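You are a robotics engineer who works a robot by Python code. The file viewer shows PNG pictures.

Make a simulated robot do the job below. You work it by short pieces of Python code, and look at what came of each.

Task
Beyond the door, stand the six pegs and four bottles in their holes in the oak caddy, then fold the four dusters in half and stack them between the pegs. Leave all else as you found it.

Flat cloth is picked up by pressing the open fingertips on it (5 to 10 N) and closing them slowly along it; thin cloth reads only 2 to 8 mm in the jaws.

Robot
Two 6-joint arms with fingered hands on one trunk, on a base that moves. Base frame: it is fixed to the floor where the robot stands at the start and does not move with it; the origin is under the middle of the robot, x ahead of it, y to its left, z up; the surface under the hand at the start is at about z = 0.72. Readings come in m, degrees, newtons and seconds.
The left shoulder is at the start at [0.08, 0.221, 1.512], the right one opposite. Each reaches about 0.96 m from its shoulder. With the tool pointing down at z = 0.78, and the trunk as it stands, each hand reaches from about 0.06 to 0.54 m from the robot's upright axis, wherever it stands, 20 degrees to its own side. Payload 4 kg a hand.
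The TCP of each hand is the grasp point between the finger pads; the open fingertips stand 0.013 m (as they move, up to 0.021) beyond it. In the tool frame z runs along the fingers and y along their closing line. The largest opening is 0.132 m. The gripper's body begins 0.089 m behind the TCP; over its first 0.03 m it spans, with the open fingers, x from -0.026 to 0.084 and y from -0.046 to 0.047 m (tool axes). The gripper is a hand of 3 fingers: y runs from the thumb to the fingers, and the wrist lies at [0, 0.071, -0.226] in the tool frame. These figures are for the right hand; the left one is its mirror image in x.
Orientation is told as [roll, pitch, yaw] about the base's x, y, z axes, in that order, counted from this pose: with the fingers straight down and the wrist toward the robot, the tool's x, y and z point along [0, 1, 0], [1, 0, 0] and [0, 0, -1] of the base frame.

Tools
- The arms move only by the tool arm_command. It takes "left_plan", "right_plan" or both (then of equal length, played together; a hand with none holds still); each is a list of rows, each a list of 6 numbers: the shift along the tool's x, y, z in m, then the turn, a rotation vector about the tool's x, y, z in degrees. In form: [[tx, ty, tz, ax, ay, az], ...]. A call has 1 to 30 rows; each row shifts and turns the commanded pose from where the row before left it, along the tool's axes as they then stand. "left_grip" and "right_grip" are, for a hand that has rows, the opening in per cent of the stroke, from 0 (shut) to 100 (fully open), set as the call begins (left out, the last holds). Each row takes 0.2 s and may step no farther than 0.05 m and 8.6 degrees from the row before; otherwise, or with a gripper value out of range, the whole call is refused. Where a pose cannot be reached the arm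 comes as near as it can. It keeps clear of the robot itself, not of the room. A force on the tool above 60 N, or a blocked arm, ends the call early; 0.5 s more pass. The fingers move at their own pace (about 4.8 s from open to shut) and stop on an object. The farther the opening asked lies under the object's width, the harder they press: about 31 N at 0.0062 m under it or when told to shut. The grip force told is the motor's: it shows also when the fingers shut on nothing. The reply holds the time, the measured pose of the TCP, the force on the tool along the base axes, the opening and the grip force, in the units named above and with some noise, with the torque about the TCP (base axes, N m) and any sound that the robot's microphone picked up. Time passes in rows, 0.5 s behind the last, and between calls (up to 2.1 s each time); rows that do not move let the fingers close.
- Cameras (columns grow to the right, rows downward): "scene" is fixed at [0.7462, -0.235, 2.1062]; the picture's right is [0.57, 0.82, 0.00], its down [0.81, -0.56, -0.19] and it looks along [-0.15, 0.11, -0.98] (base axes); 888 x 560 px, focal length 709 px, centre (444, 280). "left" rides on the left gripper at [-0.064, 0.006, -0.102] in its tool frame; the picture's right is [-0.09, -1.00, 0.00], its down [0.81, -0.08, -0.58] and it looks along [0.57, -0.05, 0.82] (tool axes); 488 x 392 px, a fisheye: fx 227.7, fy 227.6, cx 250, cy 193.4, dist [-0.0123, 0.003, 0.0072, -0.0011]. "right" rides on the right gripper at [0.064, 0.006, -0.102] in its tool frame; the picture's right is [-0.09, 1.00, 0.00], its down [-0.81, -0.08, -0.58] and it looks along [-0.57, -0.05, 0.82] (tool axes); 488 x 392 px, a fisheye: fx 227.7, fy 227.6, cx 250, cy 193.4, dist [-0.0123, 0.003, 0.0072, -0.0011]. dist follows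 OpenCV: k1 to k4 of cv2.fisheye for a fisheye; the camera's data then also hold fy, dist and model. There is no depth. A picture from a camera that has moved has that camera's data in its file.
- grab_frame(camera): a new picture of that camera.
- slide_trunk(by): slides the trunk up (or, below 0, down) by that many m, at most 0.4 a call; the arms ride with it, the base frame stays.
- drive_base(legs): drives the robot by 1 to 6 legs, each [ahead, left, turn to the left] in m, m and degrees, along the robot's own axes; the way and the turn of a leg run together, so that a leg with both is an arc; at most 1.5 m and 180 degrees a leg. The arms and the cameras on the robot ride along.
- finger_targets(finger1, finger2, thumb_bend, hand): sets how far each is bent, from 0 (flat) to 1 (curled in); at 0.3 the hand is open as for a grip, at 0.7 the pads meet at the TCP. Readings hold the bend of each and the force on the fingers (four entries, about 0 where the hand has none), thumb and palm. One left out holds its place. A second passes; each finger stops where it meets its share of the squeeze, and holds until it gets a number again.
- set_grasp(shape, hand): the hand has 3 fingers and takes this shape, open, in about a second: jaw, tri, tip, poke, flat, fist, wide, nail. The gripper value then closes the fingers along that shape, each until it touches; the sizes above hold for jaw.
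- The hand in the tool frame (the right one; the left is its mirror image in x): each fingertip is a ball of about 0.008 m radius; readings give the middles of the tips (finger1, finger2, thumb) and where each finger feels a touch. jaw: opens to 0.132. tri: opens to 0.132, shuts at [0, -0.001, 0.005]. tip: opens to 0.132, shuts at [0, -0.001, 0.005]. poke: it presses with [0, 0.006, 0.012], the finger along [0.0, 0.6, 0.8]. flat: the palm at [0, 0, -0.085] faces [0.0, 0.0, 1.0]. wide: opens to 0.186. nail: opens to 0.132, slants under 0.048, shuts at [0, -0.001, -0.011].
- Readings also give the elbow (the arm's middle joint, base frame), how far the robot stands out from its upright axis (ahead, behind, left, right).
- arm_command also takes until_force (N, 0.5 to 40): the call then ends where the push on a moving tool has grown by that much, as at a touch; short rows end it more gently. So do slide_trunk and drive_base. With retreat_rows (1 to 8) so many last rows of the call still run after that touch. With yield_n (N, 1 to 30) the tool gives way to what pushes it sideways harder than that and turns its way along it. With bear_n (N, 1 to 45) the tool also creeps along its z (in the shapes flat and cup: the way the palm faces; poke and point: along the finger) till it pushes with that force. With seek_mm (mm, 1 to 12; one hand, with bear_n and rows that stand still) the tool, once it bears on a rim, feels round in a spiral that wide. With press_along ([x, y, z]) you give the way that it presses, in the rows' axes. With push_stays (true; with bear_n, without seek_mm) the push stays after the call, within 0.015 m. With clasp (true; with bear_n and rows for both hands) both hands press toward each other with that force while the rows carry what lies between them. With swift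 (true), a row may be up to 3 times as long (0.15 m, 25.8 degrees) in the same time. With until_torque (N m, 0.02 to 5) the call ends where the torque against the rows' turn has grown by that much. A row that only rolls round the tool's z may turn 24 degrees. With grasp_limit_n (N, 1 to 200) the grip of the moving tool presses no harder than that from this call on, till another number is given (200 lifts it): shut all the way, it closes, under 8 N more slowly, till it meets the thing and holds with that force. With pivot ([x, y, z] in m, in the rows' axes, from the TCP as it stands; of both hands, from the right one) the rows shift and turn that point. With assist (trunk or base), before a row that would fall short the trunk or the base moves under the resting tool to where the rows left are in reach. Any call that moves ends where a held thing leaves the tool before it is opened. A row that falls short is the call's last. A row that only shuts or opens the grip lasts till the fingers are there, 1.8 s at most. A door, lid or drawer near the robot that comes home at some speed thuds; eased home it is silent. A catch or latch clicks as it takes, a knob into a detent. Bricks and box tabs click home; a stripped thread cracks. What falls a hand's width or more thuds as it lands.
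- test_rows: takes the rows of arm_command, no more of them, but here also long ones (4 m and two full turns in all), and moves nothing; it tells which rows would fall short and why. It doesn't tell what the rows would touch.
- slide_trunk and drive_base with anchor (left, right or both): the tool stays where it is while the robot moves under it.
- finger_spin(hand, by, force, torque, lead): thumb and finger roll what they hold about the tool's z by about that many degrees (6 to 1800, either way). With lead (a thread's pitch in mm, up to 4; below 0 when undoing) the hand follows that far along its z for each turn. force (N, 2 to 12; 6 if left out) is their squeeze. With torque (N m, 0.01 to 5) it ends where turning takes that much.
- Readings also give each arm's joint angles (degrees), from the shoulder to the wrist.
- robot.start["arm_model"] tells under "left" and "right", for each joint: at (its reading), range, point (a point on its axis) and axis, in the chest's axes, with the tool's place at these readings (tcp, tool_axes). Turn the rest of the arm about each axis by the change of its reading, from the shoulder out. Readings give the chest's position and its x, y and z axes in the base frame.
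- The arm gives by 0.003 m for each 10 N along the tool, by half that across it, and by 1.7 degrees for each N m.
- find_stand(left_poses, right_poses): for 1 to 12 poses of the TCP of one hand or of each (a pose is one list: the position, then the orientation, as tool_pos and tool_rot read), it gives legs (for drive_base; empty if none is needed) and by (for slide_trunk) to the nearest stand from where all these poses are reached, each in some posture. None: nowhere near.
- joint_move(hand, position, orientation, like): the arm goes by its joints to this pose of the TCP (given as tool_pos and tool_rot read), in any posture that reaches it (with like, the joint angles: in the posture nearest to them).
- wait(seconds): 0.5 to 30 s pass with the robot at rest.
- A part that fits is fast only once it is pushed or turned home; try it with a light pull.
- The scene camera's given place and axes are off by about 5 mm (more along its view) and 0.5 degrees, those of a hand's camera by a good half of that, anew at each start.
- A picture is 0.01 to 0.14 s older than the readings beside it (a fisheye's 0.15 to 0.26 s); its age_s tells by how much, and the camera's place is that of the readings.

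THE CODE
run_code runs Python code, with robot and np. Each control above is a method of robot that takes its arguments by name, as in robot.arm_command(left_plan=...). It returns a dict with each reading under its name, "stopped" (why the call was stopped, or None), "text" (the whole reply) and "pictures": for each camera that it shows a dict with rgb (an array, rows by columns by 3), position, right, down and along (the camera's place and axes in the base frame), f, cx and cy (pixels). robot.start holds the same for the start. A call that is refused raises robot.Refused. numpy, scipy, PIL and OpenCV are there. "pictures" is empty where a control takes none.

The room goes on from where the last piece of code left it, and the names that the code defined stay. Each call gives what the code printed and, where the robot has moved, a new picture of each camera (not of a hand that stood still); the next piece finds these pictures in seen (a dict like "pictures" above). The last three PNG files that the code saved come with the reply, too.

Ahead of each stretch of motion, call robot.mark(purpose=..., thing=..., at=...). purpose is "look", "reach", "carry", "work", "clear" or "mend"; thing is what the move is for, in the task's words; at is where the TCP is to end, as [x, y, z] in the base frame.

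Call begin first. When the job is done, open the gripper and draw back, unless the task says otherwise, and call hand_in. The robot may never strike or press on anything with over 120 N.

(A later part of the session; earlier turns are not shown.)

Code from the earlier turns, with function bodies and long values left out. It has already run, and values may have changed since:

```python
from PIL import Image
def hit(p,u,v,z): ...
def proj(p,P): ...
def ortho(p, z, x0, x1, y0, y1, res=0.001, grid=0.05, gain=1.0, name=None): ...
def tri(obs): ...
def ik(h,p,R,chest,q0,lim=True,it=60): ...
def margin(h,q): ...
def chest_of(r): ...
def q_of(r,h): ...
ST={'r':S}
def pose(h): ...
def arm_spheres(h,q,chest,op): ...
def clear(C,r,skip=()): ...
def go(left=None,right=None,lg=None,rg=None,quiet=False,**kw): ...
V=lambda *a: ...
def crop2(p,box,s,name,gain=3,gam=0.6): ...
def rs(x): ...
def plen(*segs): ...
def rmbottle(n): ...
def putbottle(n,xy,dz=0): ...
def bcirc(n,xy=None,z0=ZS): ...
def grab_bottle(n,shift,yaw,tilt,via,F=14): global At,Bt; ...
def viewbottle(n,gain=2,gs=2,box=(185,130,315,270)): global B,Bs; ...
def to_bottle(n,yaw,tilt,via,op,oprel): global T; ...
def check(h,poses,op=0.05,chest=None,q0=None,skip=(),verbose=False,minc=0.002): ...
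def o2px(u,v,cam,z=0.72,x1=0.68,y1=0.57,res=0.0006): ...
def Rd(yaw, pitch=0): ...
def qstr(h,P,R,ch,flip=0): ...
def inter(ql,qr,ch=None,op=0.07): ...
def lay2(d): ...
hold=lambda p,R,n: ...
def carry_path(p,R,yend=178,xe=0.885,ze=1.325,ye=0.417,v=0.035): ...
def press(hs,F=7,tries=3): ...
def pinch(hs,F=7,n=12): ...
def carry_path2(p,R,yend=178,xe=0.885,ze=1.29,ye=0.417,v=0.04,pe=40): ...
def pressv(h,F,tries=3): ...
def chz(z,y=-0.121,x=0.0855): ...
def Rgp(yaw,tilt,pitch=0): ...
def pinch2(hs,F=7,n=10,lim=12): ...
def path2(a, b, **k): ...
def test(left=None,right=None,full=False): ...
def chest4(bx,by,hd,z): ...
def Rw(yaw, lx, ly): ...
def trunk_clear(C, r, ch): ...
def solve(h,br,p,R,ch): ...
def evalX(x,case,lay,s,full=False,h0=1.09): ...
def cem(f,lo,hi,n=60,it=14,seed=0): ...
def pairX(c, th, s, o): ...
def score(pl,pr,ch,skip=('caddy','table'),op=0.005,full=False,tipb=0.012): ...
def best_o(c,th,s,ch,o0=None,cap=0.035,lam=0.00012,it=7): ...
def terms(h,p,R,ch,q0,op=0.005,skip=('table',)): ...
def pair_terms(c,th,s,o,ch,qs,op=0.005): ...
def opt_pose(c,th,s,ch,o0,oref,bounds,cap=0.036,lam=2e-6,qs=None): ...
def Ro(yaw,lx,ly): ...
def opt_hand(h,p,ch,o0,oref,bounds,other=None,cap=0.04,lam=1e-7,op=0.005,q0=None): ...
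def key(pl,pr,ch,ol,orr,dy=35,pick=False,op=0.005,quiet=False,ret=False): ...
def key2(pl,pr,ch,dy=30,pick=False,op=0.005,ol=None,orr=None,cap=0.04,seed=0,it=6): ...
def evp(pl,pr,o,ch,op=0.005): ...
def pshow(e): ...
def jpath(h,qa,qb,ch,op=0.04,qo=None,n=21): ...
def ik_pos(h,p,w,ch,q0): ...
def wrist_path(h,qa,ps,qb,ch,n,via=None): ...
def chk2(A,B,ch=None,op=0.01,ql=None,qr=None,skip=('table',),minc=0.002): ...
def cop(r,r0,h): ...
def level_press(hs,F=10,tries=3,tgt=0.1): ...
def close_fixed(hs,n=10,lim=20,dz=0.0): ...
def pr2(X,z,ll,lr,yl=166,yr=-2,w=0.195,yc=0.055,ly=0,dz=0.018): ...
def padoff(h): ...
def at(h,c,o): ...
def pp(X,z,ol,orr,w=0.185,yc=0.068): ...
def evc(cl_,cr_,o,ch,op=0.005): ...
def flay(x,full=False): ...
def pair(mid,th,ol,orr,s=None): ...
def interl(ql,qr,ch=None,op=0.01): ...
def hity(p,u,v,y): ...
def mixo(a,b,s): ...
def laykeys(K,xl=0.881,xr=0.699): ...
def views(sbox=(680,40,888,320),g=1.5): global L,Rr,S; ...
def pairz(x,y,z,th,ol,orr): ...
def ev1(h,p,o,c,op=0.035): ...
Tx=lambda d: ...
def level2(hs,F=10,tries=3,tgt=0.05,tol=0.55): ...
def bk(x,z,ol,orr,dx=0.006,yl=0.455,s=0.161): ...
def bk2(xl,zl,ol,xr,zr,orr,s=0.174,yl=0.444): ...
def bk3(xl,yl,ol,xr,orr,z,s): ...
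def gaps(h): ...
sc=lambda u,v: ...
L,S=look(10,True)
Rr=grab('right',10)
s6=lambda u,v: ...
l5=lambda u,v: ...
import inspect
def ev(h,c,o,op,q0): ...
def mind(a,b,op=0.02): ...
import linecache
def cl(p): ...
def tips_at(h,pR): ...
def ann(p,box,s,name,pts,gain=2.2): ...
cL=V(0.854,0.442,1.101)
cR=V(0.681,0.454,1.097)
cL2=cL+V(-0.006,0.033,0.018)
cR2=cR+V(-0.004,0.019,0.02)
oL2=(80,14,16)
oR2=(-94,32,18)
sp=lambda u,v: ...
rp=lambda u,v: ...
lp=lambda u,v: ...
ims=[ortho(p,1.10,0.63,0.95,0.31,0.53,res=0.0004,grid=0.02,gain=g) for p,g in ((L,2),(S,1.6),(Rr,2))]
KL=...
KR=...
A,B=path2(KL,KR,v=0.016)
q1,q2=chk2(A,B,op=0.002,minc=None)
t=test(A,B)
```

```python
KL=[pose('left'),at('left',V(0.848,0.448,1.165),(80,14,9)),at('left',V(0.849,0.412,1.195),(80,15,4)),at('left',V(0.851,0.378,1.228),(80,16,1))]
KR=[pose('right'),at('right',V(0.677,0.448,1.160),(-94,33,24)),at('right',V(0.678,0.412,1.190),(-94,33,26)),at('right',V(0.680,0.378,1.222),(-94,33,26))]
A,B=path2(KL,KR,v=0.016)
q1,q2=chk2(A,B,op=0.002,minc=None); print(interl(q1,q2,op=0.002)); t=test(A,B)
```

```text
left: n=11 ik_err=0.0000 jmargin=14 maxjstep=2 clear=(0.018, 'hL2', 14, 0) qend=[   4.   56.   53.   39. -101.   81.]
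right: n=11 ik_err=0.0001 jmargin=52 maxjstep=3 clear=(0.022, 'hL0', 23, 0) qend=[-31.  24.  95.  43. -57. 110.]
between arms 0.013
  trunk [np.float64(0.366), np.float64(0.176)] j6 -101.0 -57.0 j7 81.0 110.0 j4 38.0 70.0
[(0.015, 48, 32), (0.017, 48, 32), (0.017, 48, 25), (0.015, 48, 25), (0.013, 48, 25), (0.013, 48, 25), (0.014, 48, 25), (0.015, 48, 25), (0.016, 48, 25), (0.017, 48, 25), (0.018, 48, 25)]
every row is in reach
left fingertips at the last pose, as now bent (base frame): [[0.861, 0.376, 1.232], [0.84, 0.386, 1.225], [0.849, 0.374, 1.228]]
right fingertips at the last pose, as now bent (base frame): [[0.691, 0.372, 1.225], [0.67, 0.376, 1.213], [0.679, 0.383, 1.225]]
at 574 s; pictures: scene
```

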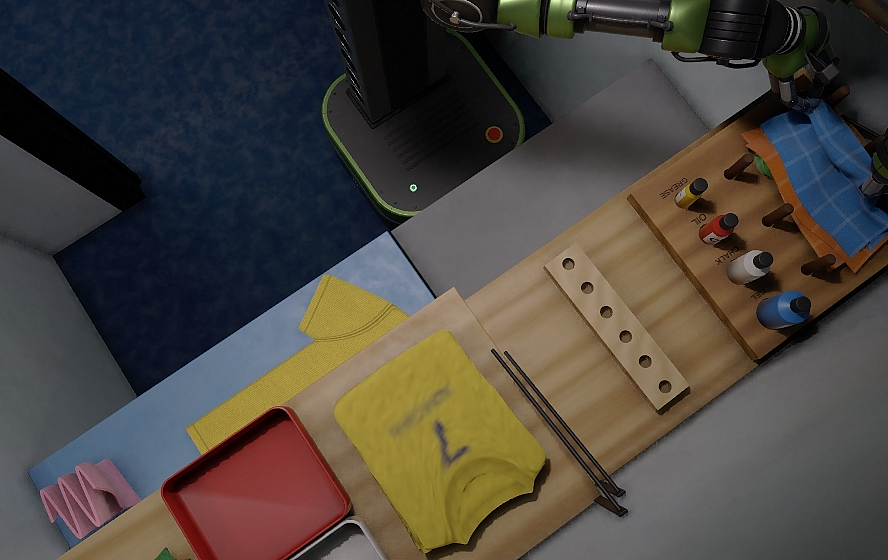

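```python
robot.mark(purpose='mend',thing='blue duster',at=[0.851,0.378,1.228])
r=go(left=A,right=B)
print(gaps('left'),gaps('right'))
views(sbox=(680,20,888,300))
```

```text
t=577.6 stop=None
 left: p=[0.8489, 0.3785, 1.233] rot=[-15.7, -3.7, 80.4] F=[0.0, 0.5, 1.2] open=0.0 gf=19.6 q=[4.0, 55.0, 55.0, 40.0, -102.0, 82.0]
 right: p=[0.6771, 0.3751, 1.2252] rot=[33.5, 26.6, -85.7] F=[-0.1, 0.6, 0.4] open=0.0 gf=19.7 q=[-32.0, 24.0, 95.0, 43.0, -58.0, 111.0]
[0.0126 0.0143] [0.0162 0.0162]
at 578 s; pictures: scene, right, left, s.png, l.png, r.png
```

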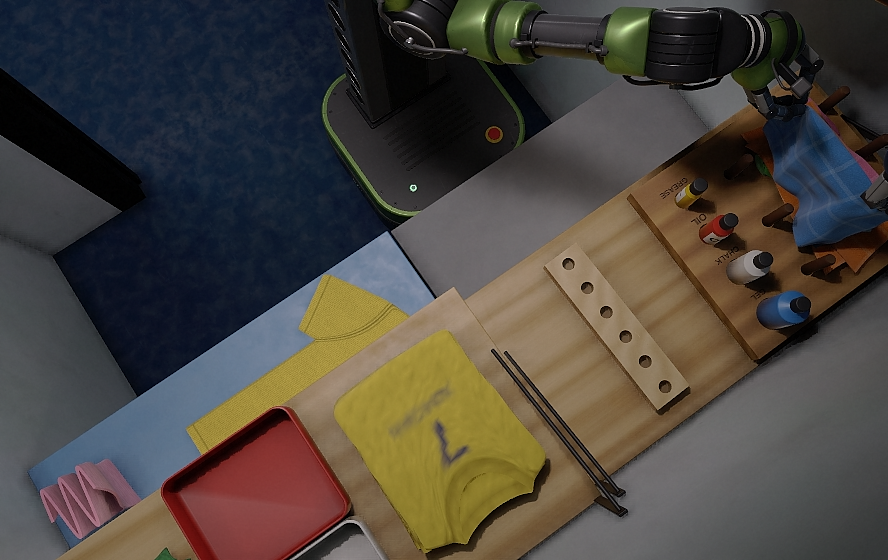

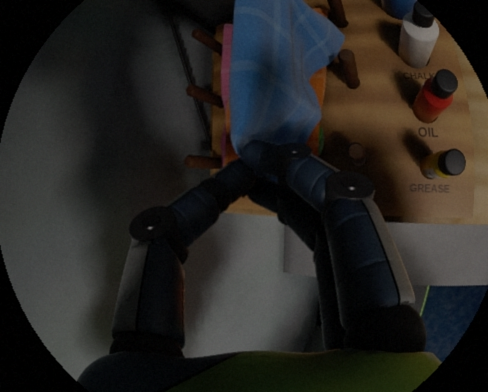

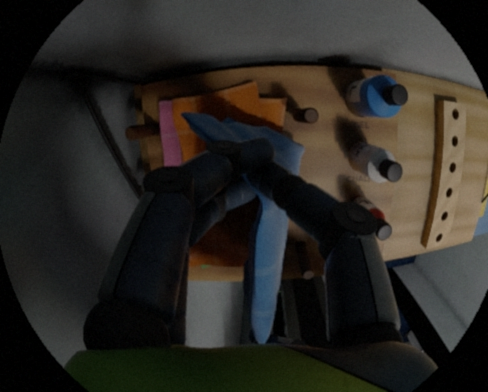

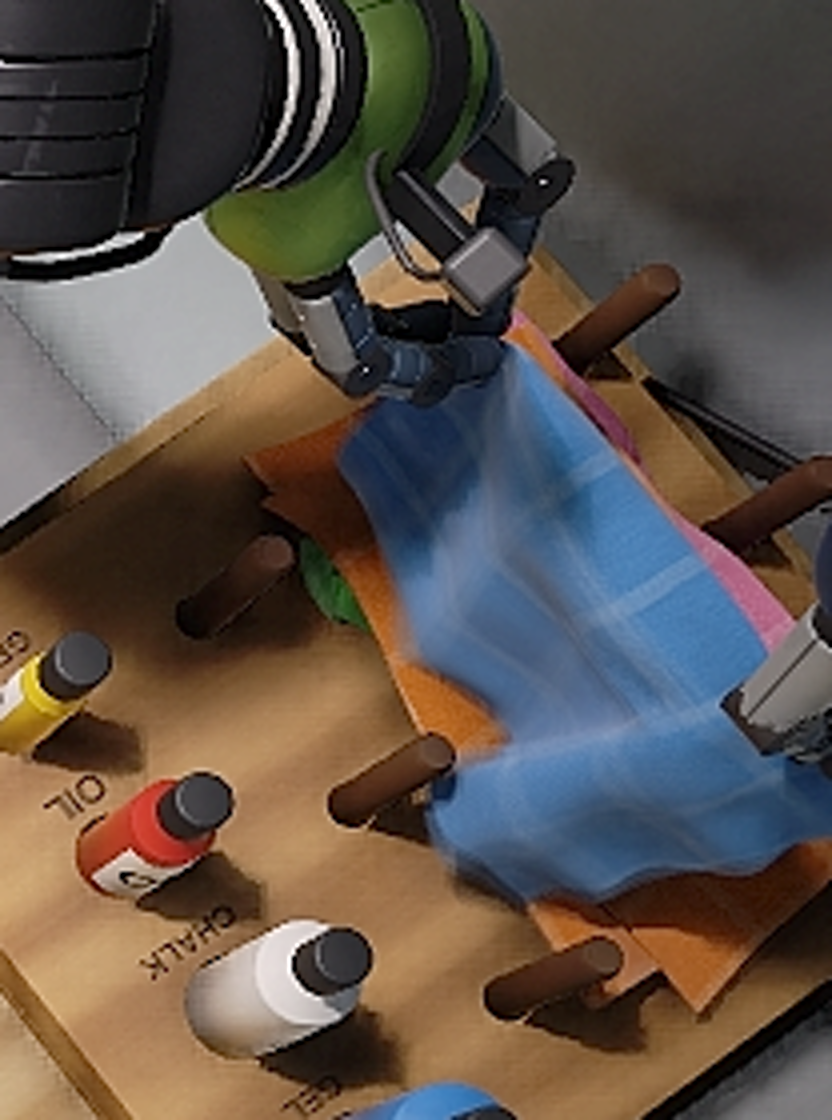

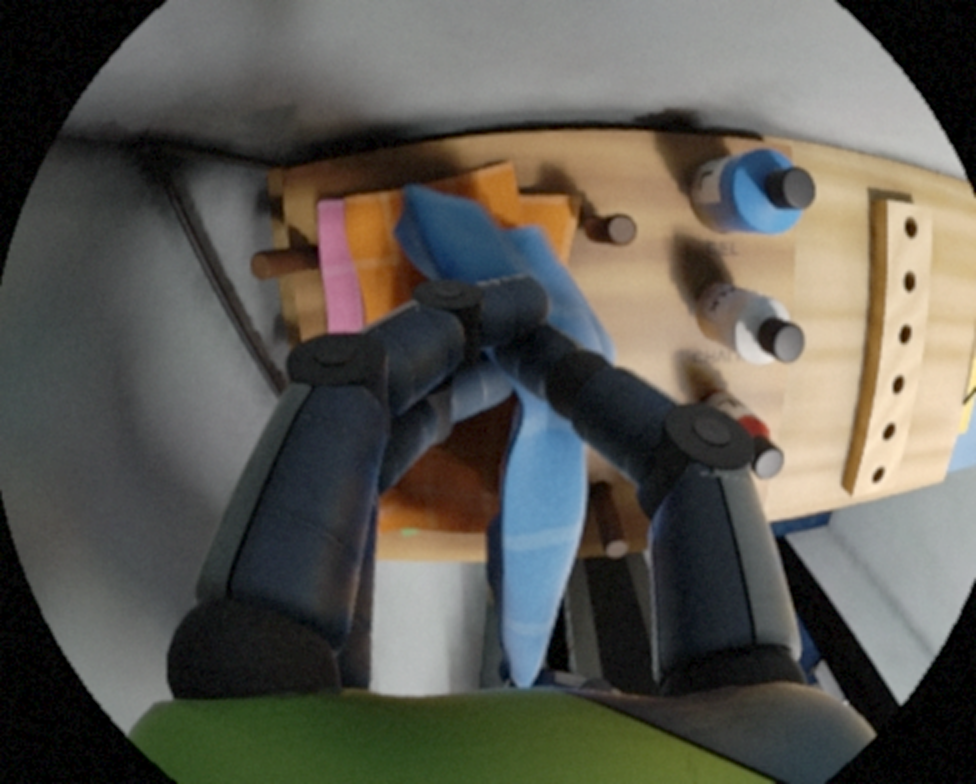

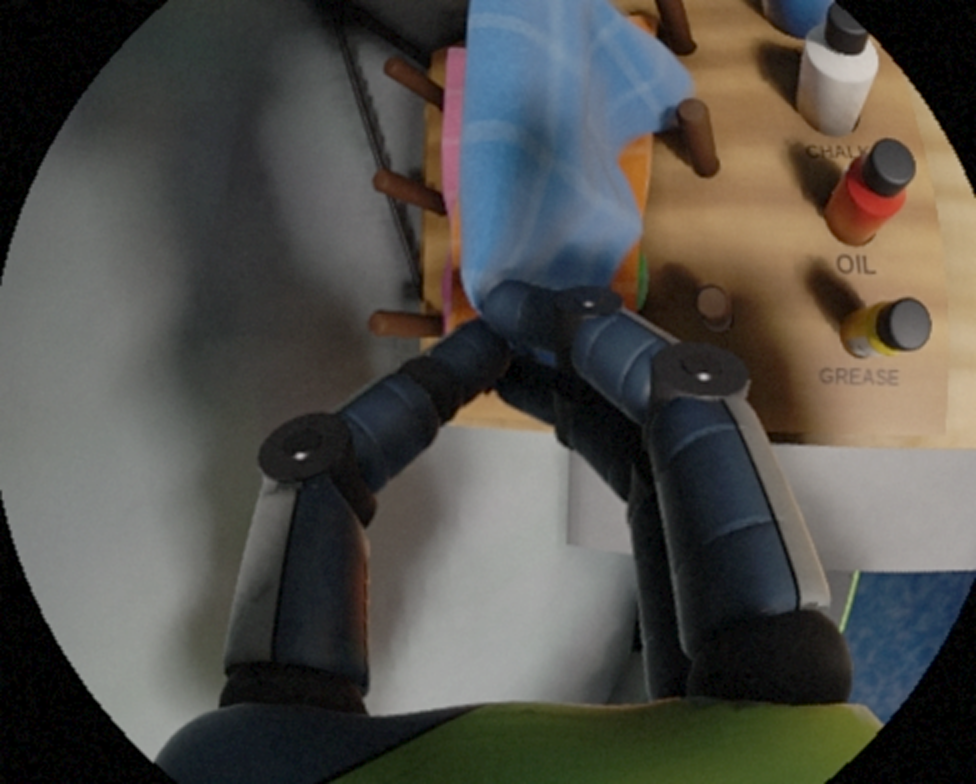

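```python
views(sbox=(720,80,888,290))
crop2(S,(740,90,888,280),6,'s.png',gain=1.7,gam=0.8)
crop2(L,(150,60,350,345),4,'l.png',gain=2.2,gam=0.7)
crop2(Rr,(200,0,400,200),5,'r.png',gain=2.2,gam=0.7)
print(L['position'],Rr['position'])
```

```text
[0.87880844 0.37400019 1.34825139] [0.6795 0.3178 1.3301]
at 580 s; pictures: s.png, l.png, r.png
```

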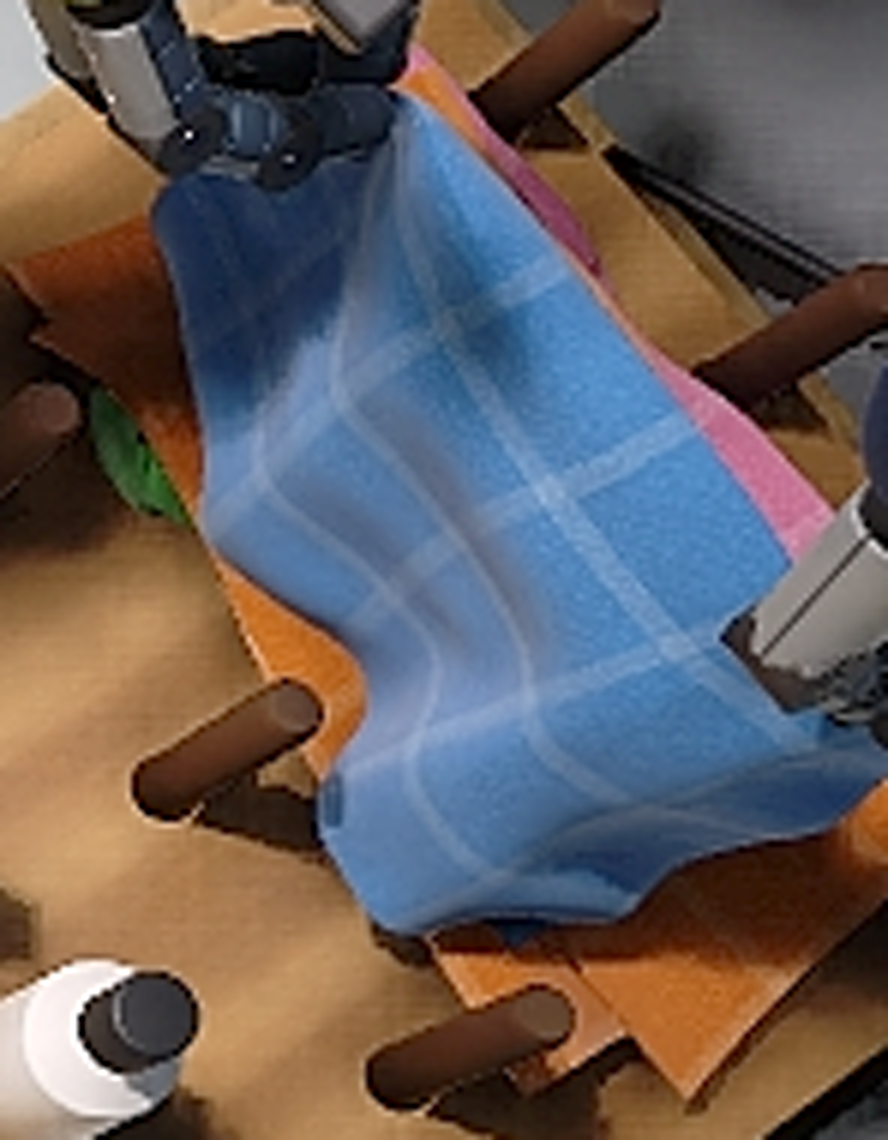

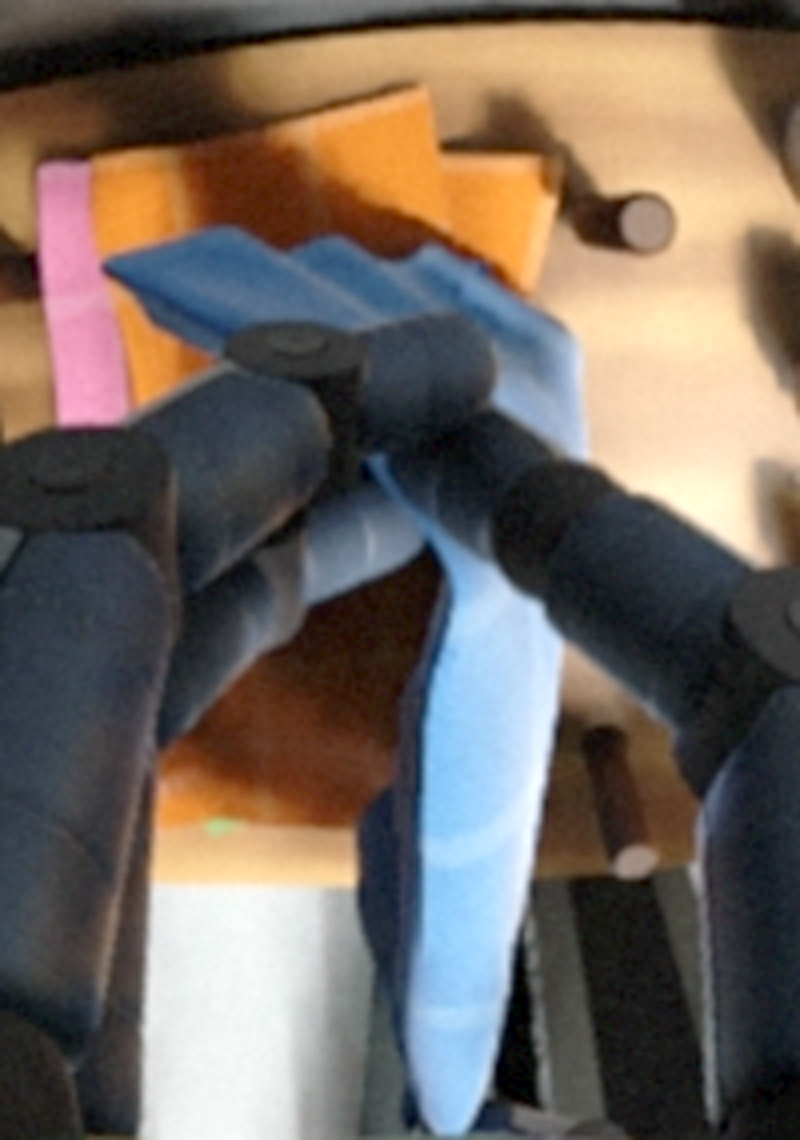

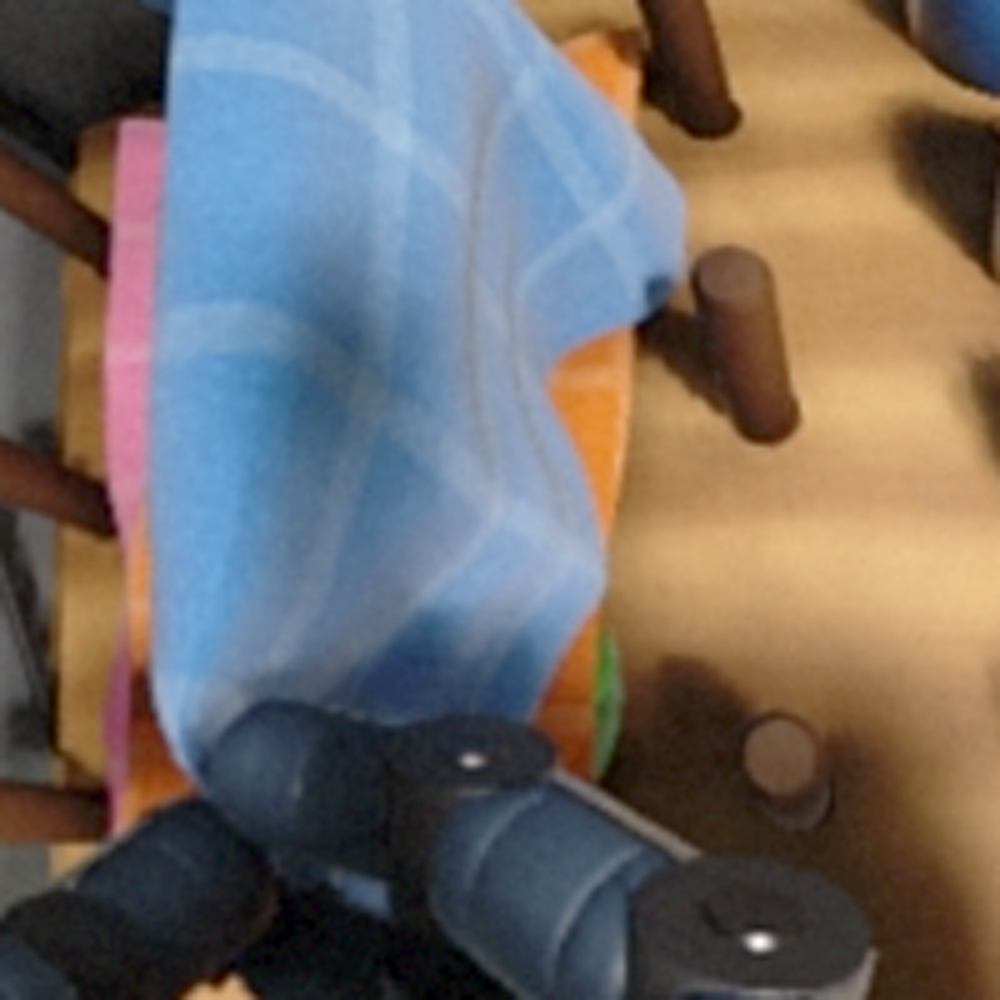

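```python
sp=lambda u,v:(S,740+(u+.5)/6-.5,90+(v+.5)/6-.5); rp=lambda u,v:(Rr,200+(u+.5)/5-.5,(v+.5)/5-.5); lp=lambda u,v:(L,150+(u+.5)/4-.5,60+(v+.5)/4-.5)
for nm,lst in [('c2',[((565,270),(160,330)),((440,335),(375,400)),((340,390),(500,510)),((265,475),(570,550)),((205,535),(605,580))]),('c3',[((695,430),(175,55)),((548,495),(395,140)),((460,545),(470,215)),((395,595),(515,290)),((335,635),(550,370))]),('c4',[((525,705),(520,80)),((415,755),(605,215)),((330,790),(650,300))])]:
    prev=None
    for a_,b_ in lst:
        X,e_=tri([sp(*a_),rp(*b_)]); print(nm,X.round(3),None if prev is None else round(float(np.linalg.norm(X-prev)),3),e_); prev=X
for h in ('left','right'):
    for X in tips_at(h,pose(h)): print(h,X.round(3),((proj(S,X)-[740,90]+.5)*6).round(0))
```

```text
c2 [0.743 0.382 1.234] None [array([ 0.3, -0.2]), array([0.7, 0. ])]
c2 [0.739 0.366 1.212] 0.028 [array([ 0.7, -0.2]), array([1.4, 0.6])]
c2 [0.735 0.363 1.176] 0.036 [array([ 0.5, -0. ]), array([0.6, 0.5])]
c2 [0.742 0.362 1.133] 0.044 [array([0.8, 0.1]), array([0.8, 0.8])]
c2 [0.745 0.363 1.096] 0.037 [array([1.1, 0.2]), array([1. , 1.1])]
c3 [0.786 0.382 1.233] None [array([ 0.2, -0.2]), array([0.5, 0. ])]
c3 [0.78  0.363 1.209] 0.031 [array([ 0.4, -0.1]), array([0.7, 0.2])]
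c3 [0.78  0.358 1.185] 0.025 [array([ 2.7, -0.7]), array([4.1, 1.8])]
c3 [0.783 0.36  1.153] 0.032 [array([ 3.9, -0.7]), array([4.9, 2.7])]
c3 [0.784 0.364 1.116] 0.037 [array([ 3.7, -0.3]), array([3.9, 2.6])]
c4 [0.817 0.352 1.173] None [array([ 1.5, -0.4]), array([2. , 0.9])]
c4 [0.815 0.349 1.129] 0.044 [array([ 0.9, -0.1]), array([1. , 0.6])]
c4 [0.813 0.347 1.095] 0.034 [array([ 1., -0.]), array([0.9, 0.7])]
left [0.862 0.376 1.233] [909. 724.]
left [0.841 0.385 1.225] [854. 632.]
left [0.85  0.375 1.228] [855. 689.]
right [0.69  0.372 1.224] [349. 129.]
right [0.67  0.377 1.214] [283.  65.]
right [0.679 0.384 1.224] [360.  60.]
at 580 s; pictures: none, as the robot has not moved
```

```python
def lay2(K,xl=0.852,xr=0.681):
    a=[at('left',V(xl+k[6] if len(k)>6 else xl,k[0],k[1]),(80,16,k[2])) for k in K]; b=[at('right',V(xr+k[6] if len(k)>6 else xr,k[3],k[4]),(-94,33,k[5])) for k in K]; return a,b
K1=[(0.42,1.243,7,0.42,1.236,29),(0.488,1.24,16,0.488,1.232,32),(0.488,1.224,16,0.488,1.215,32),(0.468,1.207,13,0.470,1.200,30)]
K2=[(0.468,1.207,13,0.470,1.200,30),(0.472,1.187,13,0.474,1.182,29),(0.46,1.172,12,0.462,1.168,28)]
K3=[(0.46,1.172,12,0.462,1.168,28),(0.428,1.15,11,0.432,1.148,26),(0.402,1.128,11,0.406,1.128,24),(0.39,1.112,11,0.396,1.114,23)]
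a,b=lay2(K1); A,B=path2([pose('left')]+a,[pose('right')]+b,v=0.014)
q1,q2=chk2(A,B,op=0.002,minc=None); print(interl(q1,q2,op=0.002)); t=test(A,B)
a,b=lay2(K2+K3[1:]); A2,B2=path2(a,b,v=0.01)
qa,qb=chk2(A2,B2,op=0.002,minc=None,ql=q1[-1],qr=q2[-1]); print(interl(qa,qb,op=0.002))
chk2(A2[-1:],B2[-1:],op=0.03,minc=None,ql=qa[-1],qr=qb[-1]);
```

```text
left: n=13 ik_err=0.0000 jmargin=10 maxjstep=2 clear=(0.01, 'wallL', 34, 9) qend=[   8.   56.   50.   28. -101.   75.]
right: n=13 ik_err=0.0001 jmargin=53 maxjstep=2 clear=(0.044, 'wallL', 19, 9) qend=[-38.  30.  79.  46. -44. 106.]
between arms -0.018
  trunk [np.float64(0.367), np.float64(0.18)] j6 -105.0 -57.0 j7 81.0 111.0 j4 50.0 78.0
[(0.016, 48, 25), (0.01, 48, 25), (0.004, 48, 25), (-0.001, 48, 25), (-0.006, 48, 25), (-0.01, 48, 25), (-0.013, 48, 25), (-0.016, 48, 25), (-0.018, 48, 25), (-0.014, 48, 25), (-0.009, 48, 25), (-0.006, 48, 25), (-0.004, 48, 25)]
every row is in reach
left fingertips at the last pose, as now bent (base frame): [[0.863, 0.465, 1.21], [0.841, 0.476, 1.205], [0.851, 0.465, 1.207]]
right fingertips at the last pose, as now bent (base frame): [[0.692, 0.464, 1.203], [0.672, 0.469, 1.191], [0.681, 0.475, 1.204]]
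left: n=15 ik_err=0.0001 jmargin=15 maxjstep=1 clear=(0.014, 'wallL', 34, 1) qend=[  2.  53.  40.  28. -87.  74.]
right: n=15 ik_err=0.0001 jmargin=67 maxjstep=1 clear=(0.017, 'hR0', 4, 14) qend=[-34.  22.  80.  47. -45.  99.]
between arms -0.003
  trunk [np.float64(0.354), np.float64(0.165)] j6 -100.0 -45.0 j7 74.0 105.0 j4 40.0 77.0
[(-0.003, 48, 25), (0.0, 48, 25), (0.003, 48, 25), (0.007, 48, 25), (0.01, 48, 25), (0.012, 48, 25), (0.014, 48, 25), (0.016, 48, 25), (0.019, 48, 25), (0.021, 48, 25), (0.024, 48, 25), (0.027, 48, 25), (0.03, 48, 25), (0.034, 48, 25), (0.036, 48, 25)]
left: n=1 ik_err=0.0000 jmargin=28 maxjstep=0 clear=(0.025, 'hR1', 19, 0) qend=[  2.  53.  40.  28. -87.  74.]
right: n=1 ik_err=0.0000 jmargin=67 maxjstep=0 clear=(0.012, 'hR0', 4, 0) qend=[-34.  22.  80.  47. -45.  99.]
between arms 0.036
  trunk [np.float64(0.354), np.float64(0.165)] j6 -87.0 -45.0 j7 74.0 99.0 j4 40.0 80.0
at 580 s; pictures: scene
```

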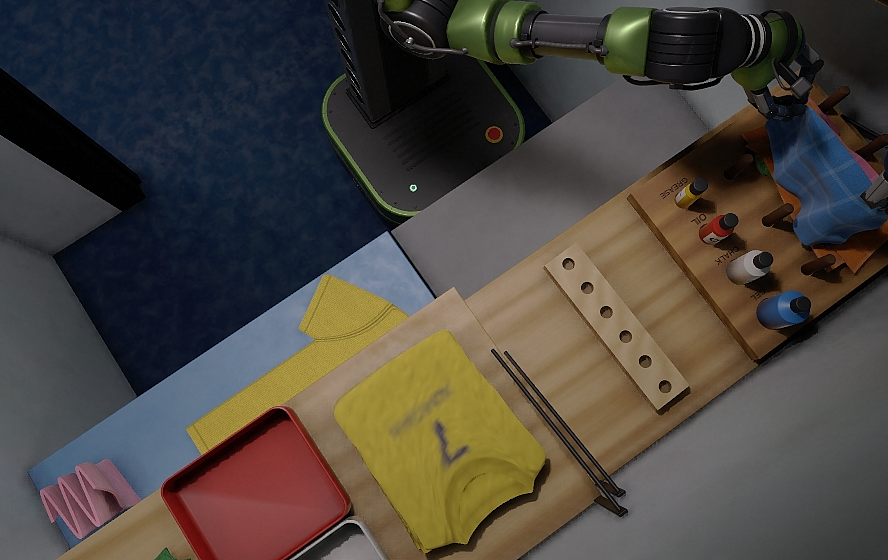

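```python
chs=chest_of(ST['r']); qlc=q_of(ST['r'],'left'); qrc=q_of(ST['r'],'right')
def ev(h,c,o,op,q0):
    p,R=at(h,V(*c),o); q,e=ik(h,p,R,chs,q0); cc=clear(*arm_spheres(h,q,chs,op),skip=('table',))
    return q,e,margin(h,q),cc
ch=chs
LO=[(y,lx,ly) for y in (74,80,88) for lx in (10,14,18) for ly in (14,16)]
RO=[(y,lx,ly) for y in (-94,-104) for lx in (33,40) for ly in (34,40,46)]
QL={o:ev('left',(0.852,0.485,1.238),o,0.002,qlc) for o in LO}; QR={o:ev('right',(0.681,0.482,1.222),o,0.002,qrc) for o in RO}
res=[(mind(QL[a][0],QR[b][0],0.002),a,b,round(float(QL[a][3][0]),3),QL[a][3][1],round(QL[a][2]),round(float(QR[b][3][0]),3)) for a in LO for b in RO]
for r_ in sorted([r_ for r_ in res if r_[0][0]>0.008 and r_[3]>0.005 and r_[5]>=7],key=lambda r_:(r_[2][2]+r_[2][1],-r_[0][0]))[:30]: print(r_)
```

```text
((0.029, 48, 25), (74, 10, 14), (-94, 33, 34), 0.006, 'wallL', 10, 0.052)
((0.028, 48, 25), (74, 10, 14), (-104, 33, 34), 0.006, 'wallL', 10, 0.055)
((0.025, 48, 25), (74, 10, 16), (-94, 33, 34), 0.015, 'wallL', 10, 0.052)
((0.024, 48, 25), (74, 10, 16), (-104, 33, 34), 0.015, 'wallL', 10, 0.055)
((0.016, 48, 25), (80, 10, 16), (-94, 33, 34), 0.013, 'wallL', 11, 0.052)
((0.015, 48, 25), (80, 10, 16), (-104, 33, 34), 0.013, 'wallL', 11, 0.055)
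((0.039, 48, 25), (74, 10, 14), (-94, 33, 40), 0.006, 'wallL', 10, 0.058)
((0.039, 48, 25), (74, 10, 14), (-104, 33, 40), 0.006, 'wallL', 10, 0.059)
((0.035, 48, 25), (74, 10, 16), (-94, 33, 40), 0.015, 'wallL', 10, 0.058)
((0.035, 48, 25), (74, 10, 16), (-104, 33, 40), 0.015, 'wallL', 10, 0.059)
((0.026, 48, 25), (80, 10, 16), (-94, 33, 40), 0.013, 'wallL', 11, 0.058)
((0.026, 48, 25), (80, 10, 16), (-104, 33, 40), 0.013, 'wallL', 11, 0.059)
((0.019, 48, 25), (74, 14, 14), (-94, 33, 40), 0.006, 'wallL', 9, 0.058)
((0.019, 48, 25), (74, 14, 14), (-104, 33, 40), 0.006, 'wallL', 9, 0.059)
((0.016, 48, 25), (74, 14, 16), (-94, 33, 40), 0.015, 'wallL', 9, 0.058)
((0.016, 48, 25), (88, 10, 16), (-94, 33, 40), 0.012, 'wallL', 14, 0.058)
((0.016, 48, 25), (88, 10, 16), (-104, 33, 40), 0.012, 'wallL', 14, 0.059)
((0.015, 48, 25), (74, 14, 16), (-104, 33, 40), 0.015, 'wallL', 9, 0.059)
((0.01, 48, 25), (80, 14, 16), (-94, 33, 40), 0.013, 'wallL', 11, 0.058)
((0.01, 48, 25), (80, 14, 16), (-104, 33, 40), 0.013, 'wallL', 11, 0.059)
((0.037, 48, 25), (74, 10, 14), (-94, 40, 34), 0.006, 'wallL', 10, 0.051)
((0.036, 48, 25), (74, 10, 14), (-104, 40, 34), 0.006, 'wallL', 10, 0.054)
((0.034, 48, 25), (74, 10, 16), (-94, 40, 34), 0.015, 'wallL', 10, 0.051)
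((0.032, 48, 25), (74, 10, 16), (-104, 40, 34), 0.015, 'wallL', 10, 0.054)
((0.023, 48, 25), (80, 10, 16), (-94, 40, 34), 0.013, 'wallL', 11, 0.051)
((0.022, 48, 25), (80, 10, 16), (-104, 40, 34), 0.013, 'wallL', 11, 0.054)
((0.015, 48, 25), (74, 14, 14), (-94, 40, 34), 0.006, 'wallL', 9, 0.051)
((0.014, 48, 25), (74, 14, 14), (-104, 40, 34), 0.006, 'wallL', 9, 0.054)
((0.012, 48, 25), (88, 10, 16), (-94, 40, 34), 0.012, 'wallL', 14, 0.051)
((0.011, 48, 25), (74, 14, 16), (-94, 40, 34), 0.015, 'wallL', 9, 0.051)
at 580 s; pictures: none, as the robot has not moved
```

```python
def lay3(K,xl=0.852,xr=0.681):
    a=[at('left',V(xl,k[0],k[1]),k[2]) for k in K]; b=[at('right',V(xr,k[3],k[4]),k[5]) for k in K]; return a,b
K1=[(0.42,1.243,(79,12,7),0.42,1.230,(-94,34,30)),(0.486,1.24,(78,10,16),0.484,1.223,(-94,34,35)),(0.486,1.224,(78,10,16),0.484,1.207,(-94,34,35)),(0.467,1.207,(78,11,13),0.467,1.193,(-94,34,32))]
a,b=lay3(K1); A,B=path2([pose('left')]+a[:2],[pose('right')]+b[:2],v=0.011)
q1,q2=chk2(A,B,op=0.002); print(interl(q1,q2,op=0.002)); t=test(A,B); assert 'every row' in t
robot.mark(purpose='carry',thing='blue duster',at=[0.852,0.39,1.112])
r=go(left=A,right=B)
print(gaps('left'),gaps('right'))
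```

```text
left: n=11 ik_err=0.0001 jmargin=10 maxjstep=2 clear=(0.012, 'wallL', 34, 10) qend=[   8.   66.   38.   24. -104.   74.]
right: n=11 ik_err=0.0001 jmargin=53 maxjstep=2 clear=(0.051, 'wallL', 19, 10) qend=[-38.  31.  79.  52. -42. 102.]
between arms 0.014
  trunk [np.float64(0.368), np.float64(0.179)] j6 -105.0 -57.0 j7 81.0 110.0 j4 38.0 79.0
[(0.017, 48, 25), (0.015, 48, 25), (0.014, 48, 25), (0.014, 48, 25), (0.015, 48, 25), (0.015, 48, 25), (0.015, 48, 25), (0.016, 48, 25), (0.017, 48, 25), (0.02, 48, 25), (0.021, 48, 25)]
every row is in reach
left fingertips at the last pose, as now bent (base frame): [[0.863, 0.483, 1.242], [0.841, 0.494, 1.24], [0.851, 0.483, 1.239]]
right fingertips at the last pose, as now bent (base frame): [[0.692, 0.478, 1.226], [0.672, 0.484, 1.214], [0.681, 0.489, 1.227]]
t=582.4 stop=None
 left: p=[0.8519, 0.4861, 1.2445] rot=[-6.6, -17.8, 79.1] F=[0.3, 0.4, 0.0] open=0.0 gf=20.3 q=[8.0, 65.0, 40.0, 24.0, -105.0, 74.0]
 right: p=[0.6794, 0.4813, 1.2257] rot=[36.6, 35.1, -82.2] F=[-0.4, 1.0, 0.6] open=0.0 gf=19.6 q=[-39.0, 30.0, 80.0, 52.0, -42.0, 102.0]
[0.013  0.0149] [0.0162 0.0162]
at 582 s; pictures: scene, right, left
```

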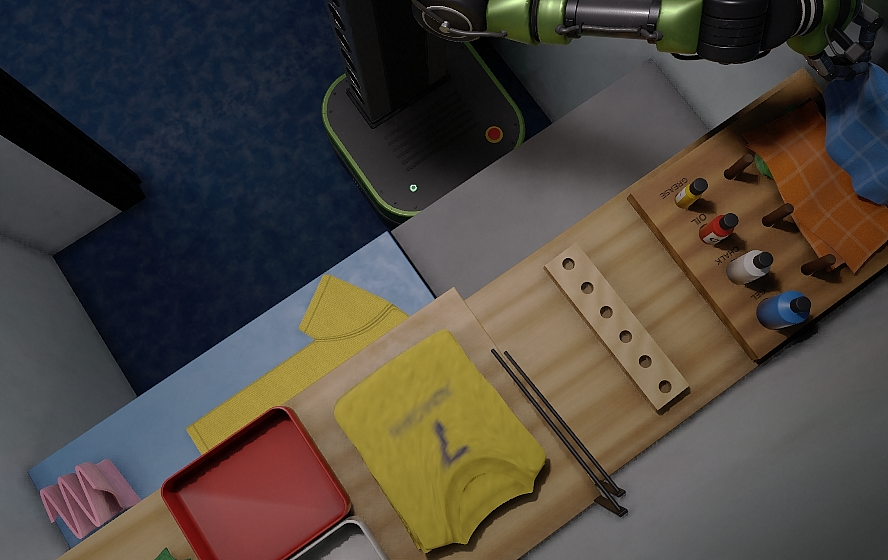

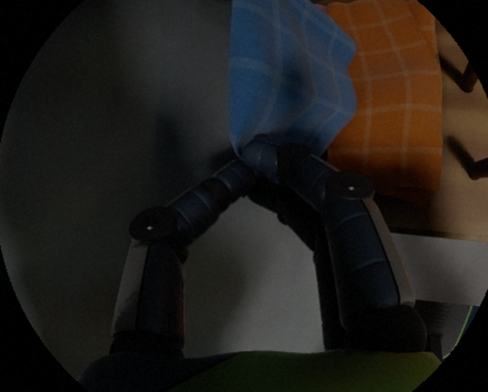

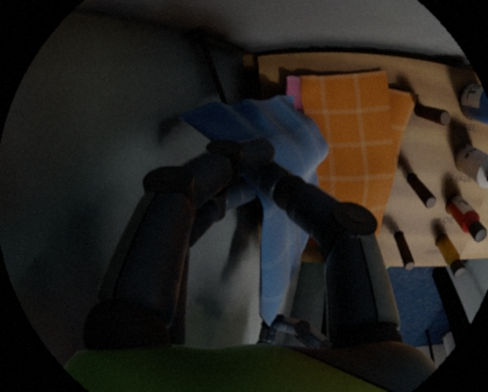

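```python
views(sbox=(720,20,888,260))
crop2(S,(760,50,888,240),6,'s.png',gain=1.9,gam=0.8)
crop2(L,(120,60,380,345),4,'l.png',gain=2.6,gam=0.7)
crop2(Rr,(170,0,420,220),4,'r.png',gain=2.4,gam=0.7)
print(L['position'],Rr['position'])
```

```text
[0.89427861 0.45117333 1.35019681] [0.681  0.4088 1.3204]
at 583 s; pictures: s.png, l.png, r.png
```

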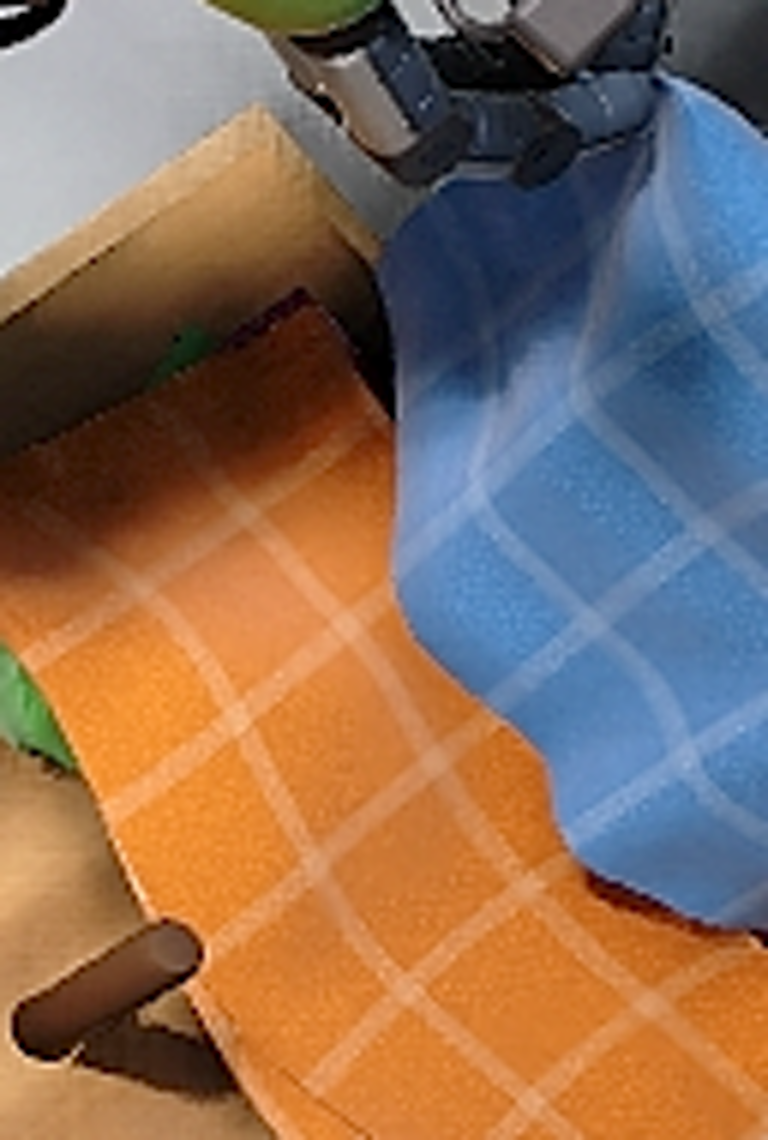

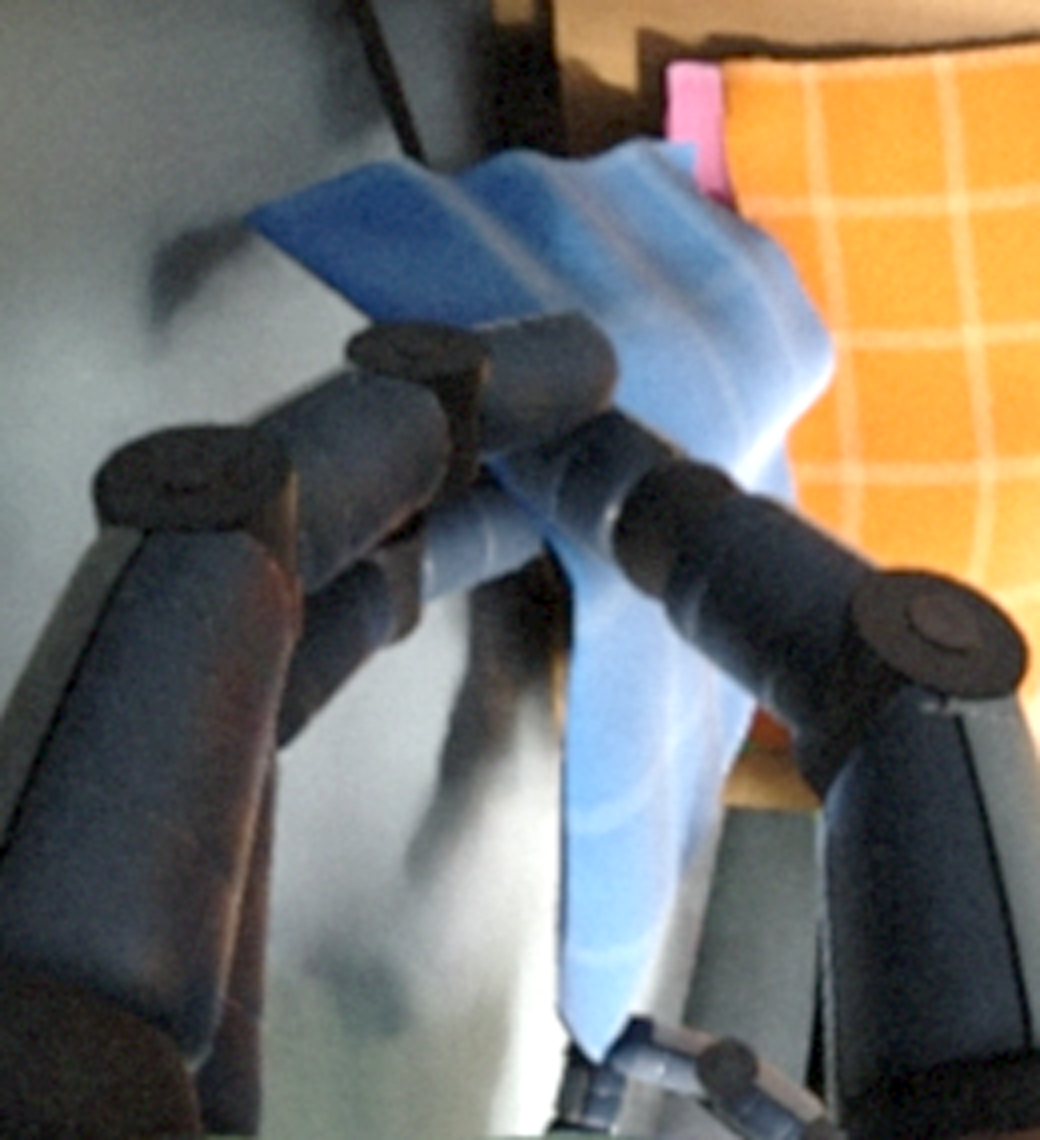

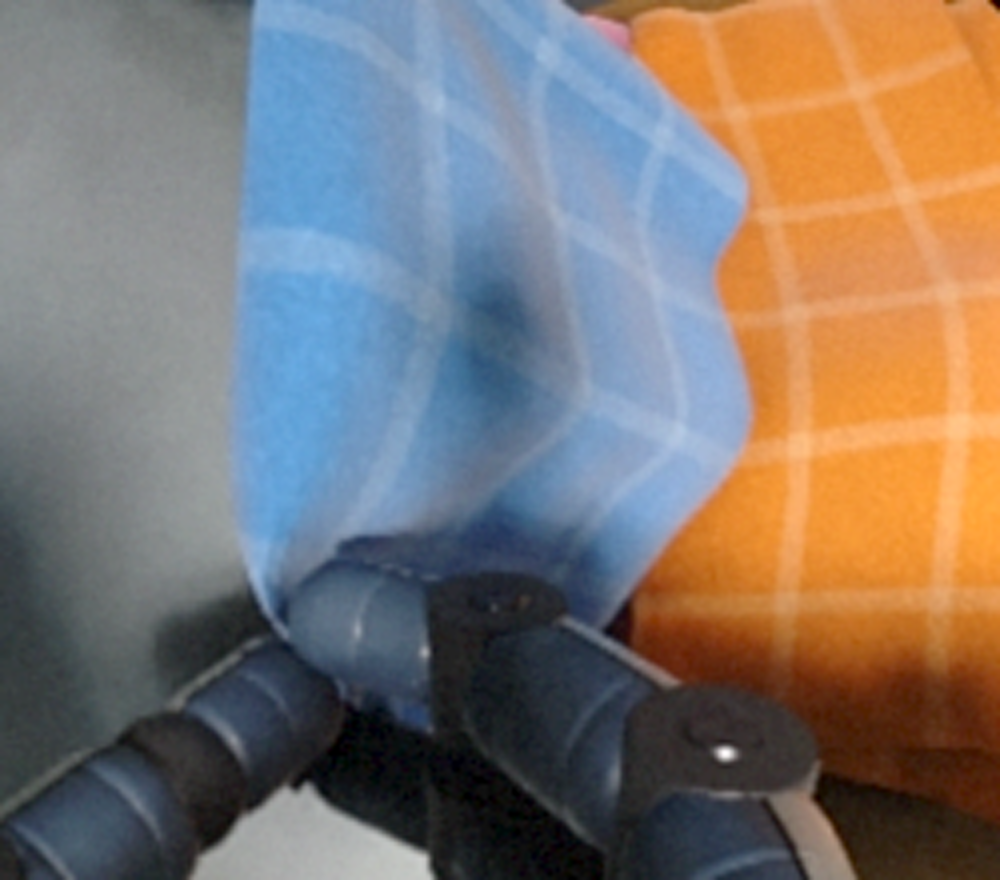

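```python
sp=lambda u,v:(S,760+(u+.5)/6-.5,50+(v+.5)/6-.5); rp=lambda u,v:(Rr,170+(u+.5)/4-.5,(v+.5)/4-.5); lp=lambda u,v:(L,120+(u+.5)/4-.5,60+(v+.5)/4-.5)
for n,o_ in [('c2 edge',[sp(392,580),rp(742,465)]),('c2 5th',[sp(478,485),rp(680,435)]),('c2 4th',[sp(578,395),rp(585,400)]),('c3 edge',[sp(500,715),rp(720,315)]),('c3 5th',[sp(595,625),rp(652,275)]),('c4 edge',[sp(565,845),rp(748,200)]),('c4 5th',[sp(685,757),rp(665,140)]),
  ('orange c2/4th',[sp(348,630),rp(800,447)]),('orange c3/4th',[sp(432,762),rp(797,315)]),('orange c4/4th',[sp(528,885),rp(780,215)]),('orange c1/4th',[sp(245,515),rp(790,605)]),('orange c2/5th',[sp(237,718),rp(958,430)]),('orange c3/5th',[sp(317,862),rp(948,293)]),('orange c5/4th',[sp(650,1003),lp(825,205)])]:
    X,e_=tri(o_); print(n,X.round(3),e_)
for z in (1.10,1.12,1.14): print(z,hit(*lp(692,148),z).round(3),hit(*sp(380,260),z).round(3))
for z in (1.17,1.19,1.21): print('flap',z,hit(*lp(248,217),z).round(3))
```

```text
c2 edge [0.749 0.454 1.101] [array([0.2, 0. ]), array([0.2, 0.3])]
c2 5th [0.743 0.458 1.143] [array([0.7, 0. ]), array([0.7, 0.8])]
c2 4th [0.739 0.465 1.179] [array([ 0.3, -0. ]), array([0.4, 0.3])]
c3 edge [0.792 0.457 1.097] [array([1.2, 0. ]), array([1.1, 1. ])]
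c3 5th [0.786 0.464 1.135] [array([ 0.9, -0.1]), array([1. , 0.7])]
c4 edge [0.826 0.445 1.1  ] [array([ 0.6, -0. ]), array([0.5, 0.4])]
c4 5th [0.822 0.456 1.138] [array([ 0.3, -0.1]), array([0.4, 0.2])]
orange c2/4th [0.753 0.439 1.098] [array([0.7, 0.2]), array([0.5, 0.8])]
orange c3/4th [0.792 0.437 1.093] [array([0.8, 0.1]), array([0.7, 0.8])]
orange c4/4th [0.829 0.439 1.086] [array([-0.1,  0. ]), array([-0.1, -0.1])]
orange c1/4th [0.715 0.445 1.087] [array([0.6, 0.3]), array([0.3, 1. ])]
orange c2/5th [0.755 0.399 1.102] [array([0.6, 0.2]), array([0.5, 0.8])]
orange c3/5th [0.795 0.396 1.094] [array([0.6, 0.1]), array([0.5, 0.6])]
orange c5/4th [0.87  0.446 1.083] [array([0.2, 0.4]), array([-0.2,  0.6])]
1.1 [0.888 0.481 1.1  ] [0.682 0.507 1.1  ]
1.12 [0.889 0.479 1.12 ] [0.683 0.493 1.12 ]
1.14 [0.889 0.477 1.14 ] [0.685 0.478 1.14 ]
flap 1.17 [0.883 0.575 1.17 ]
flap 1.19 [0.885 0.561 1.19 ]
flap 1.21 [0.886 0.547 1.21 ]
at 583 s; pictures: none, as the robot has not moved
```

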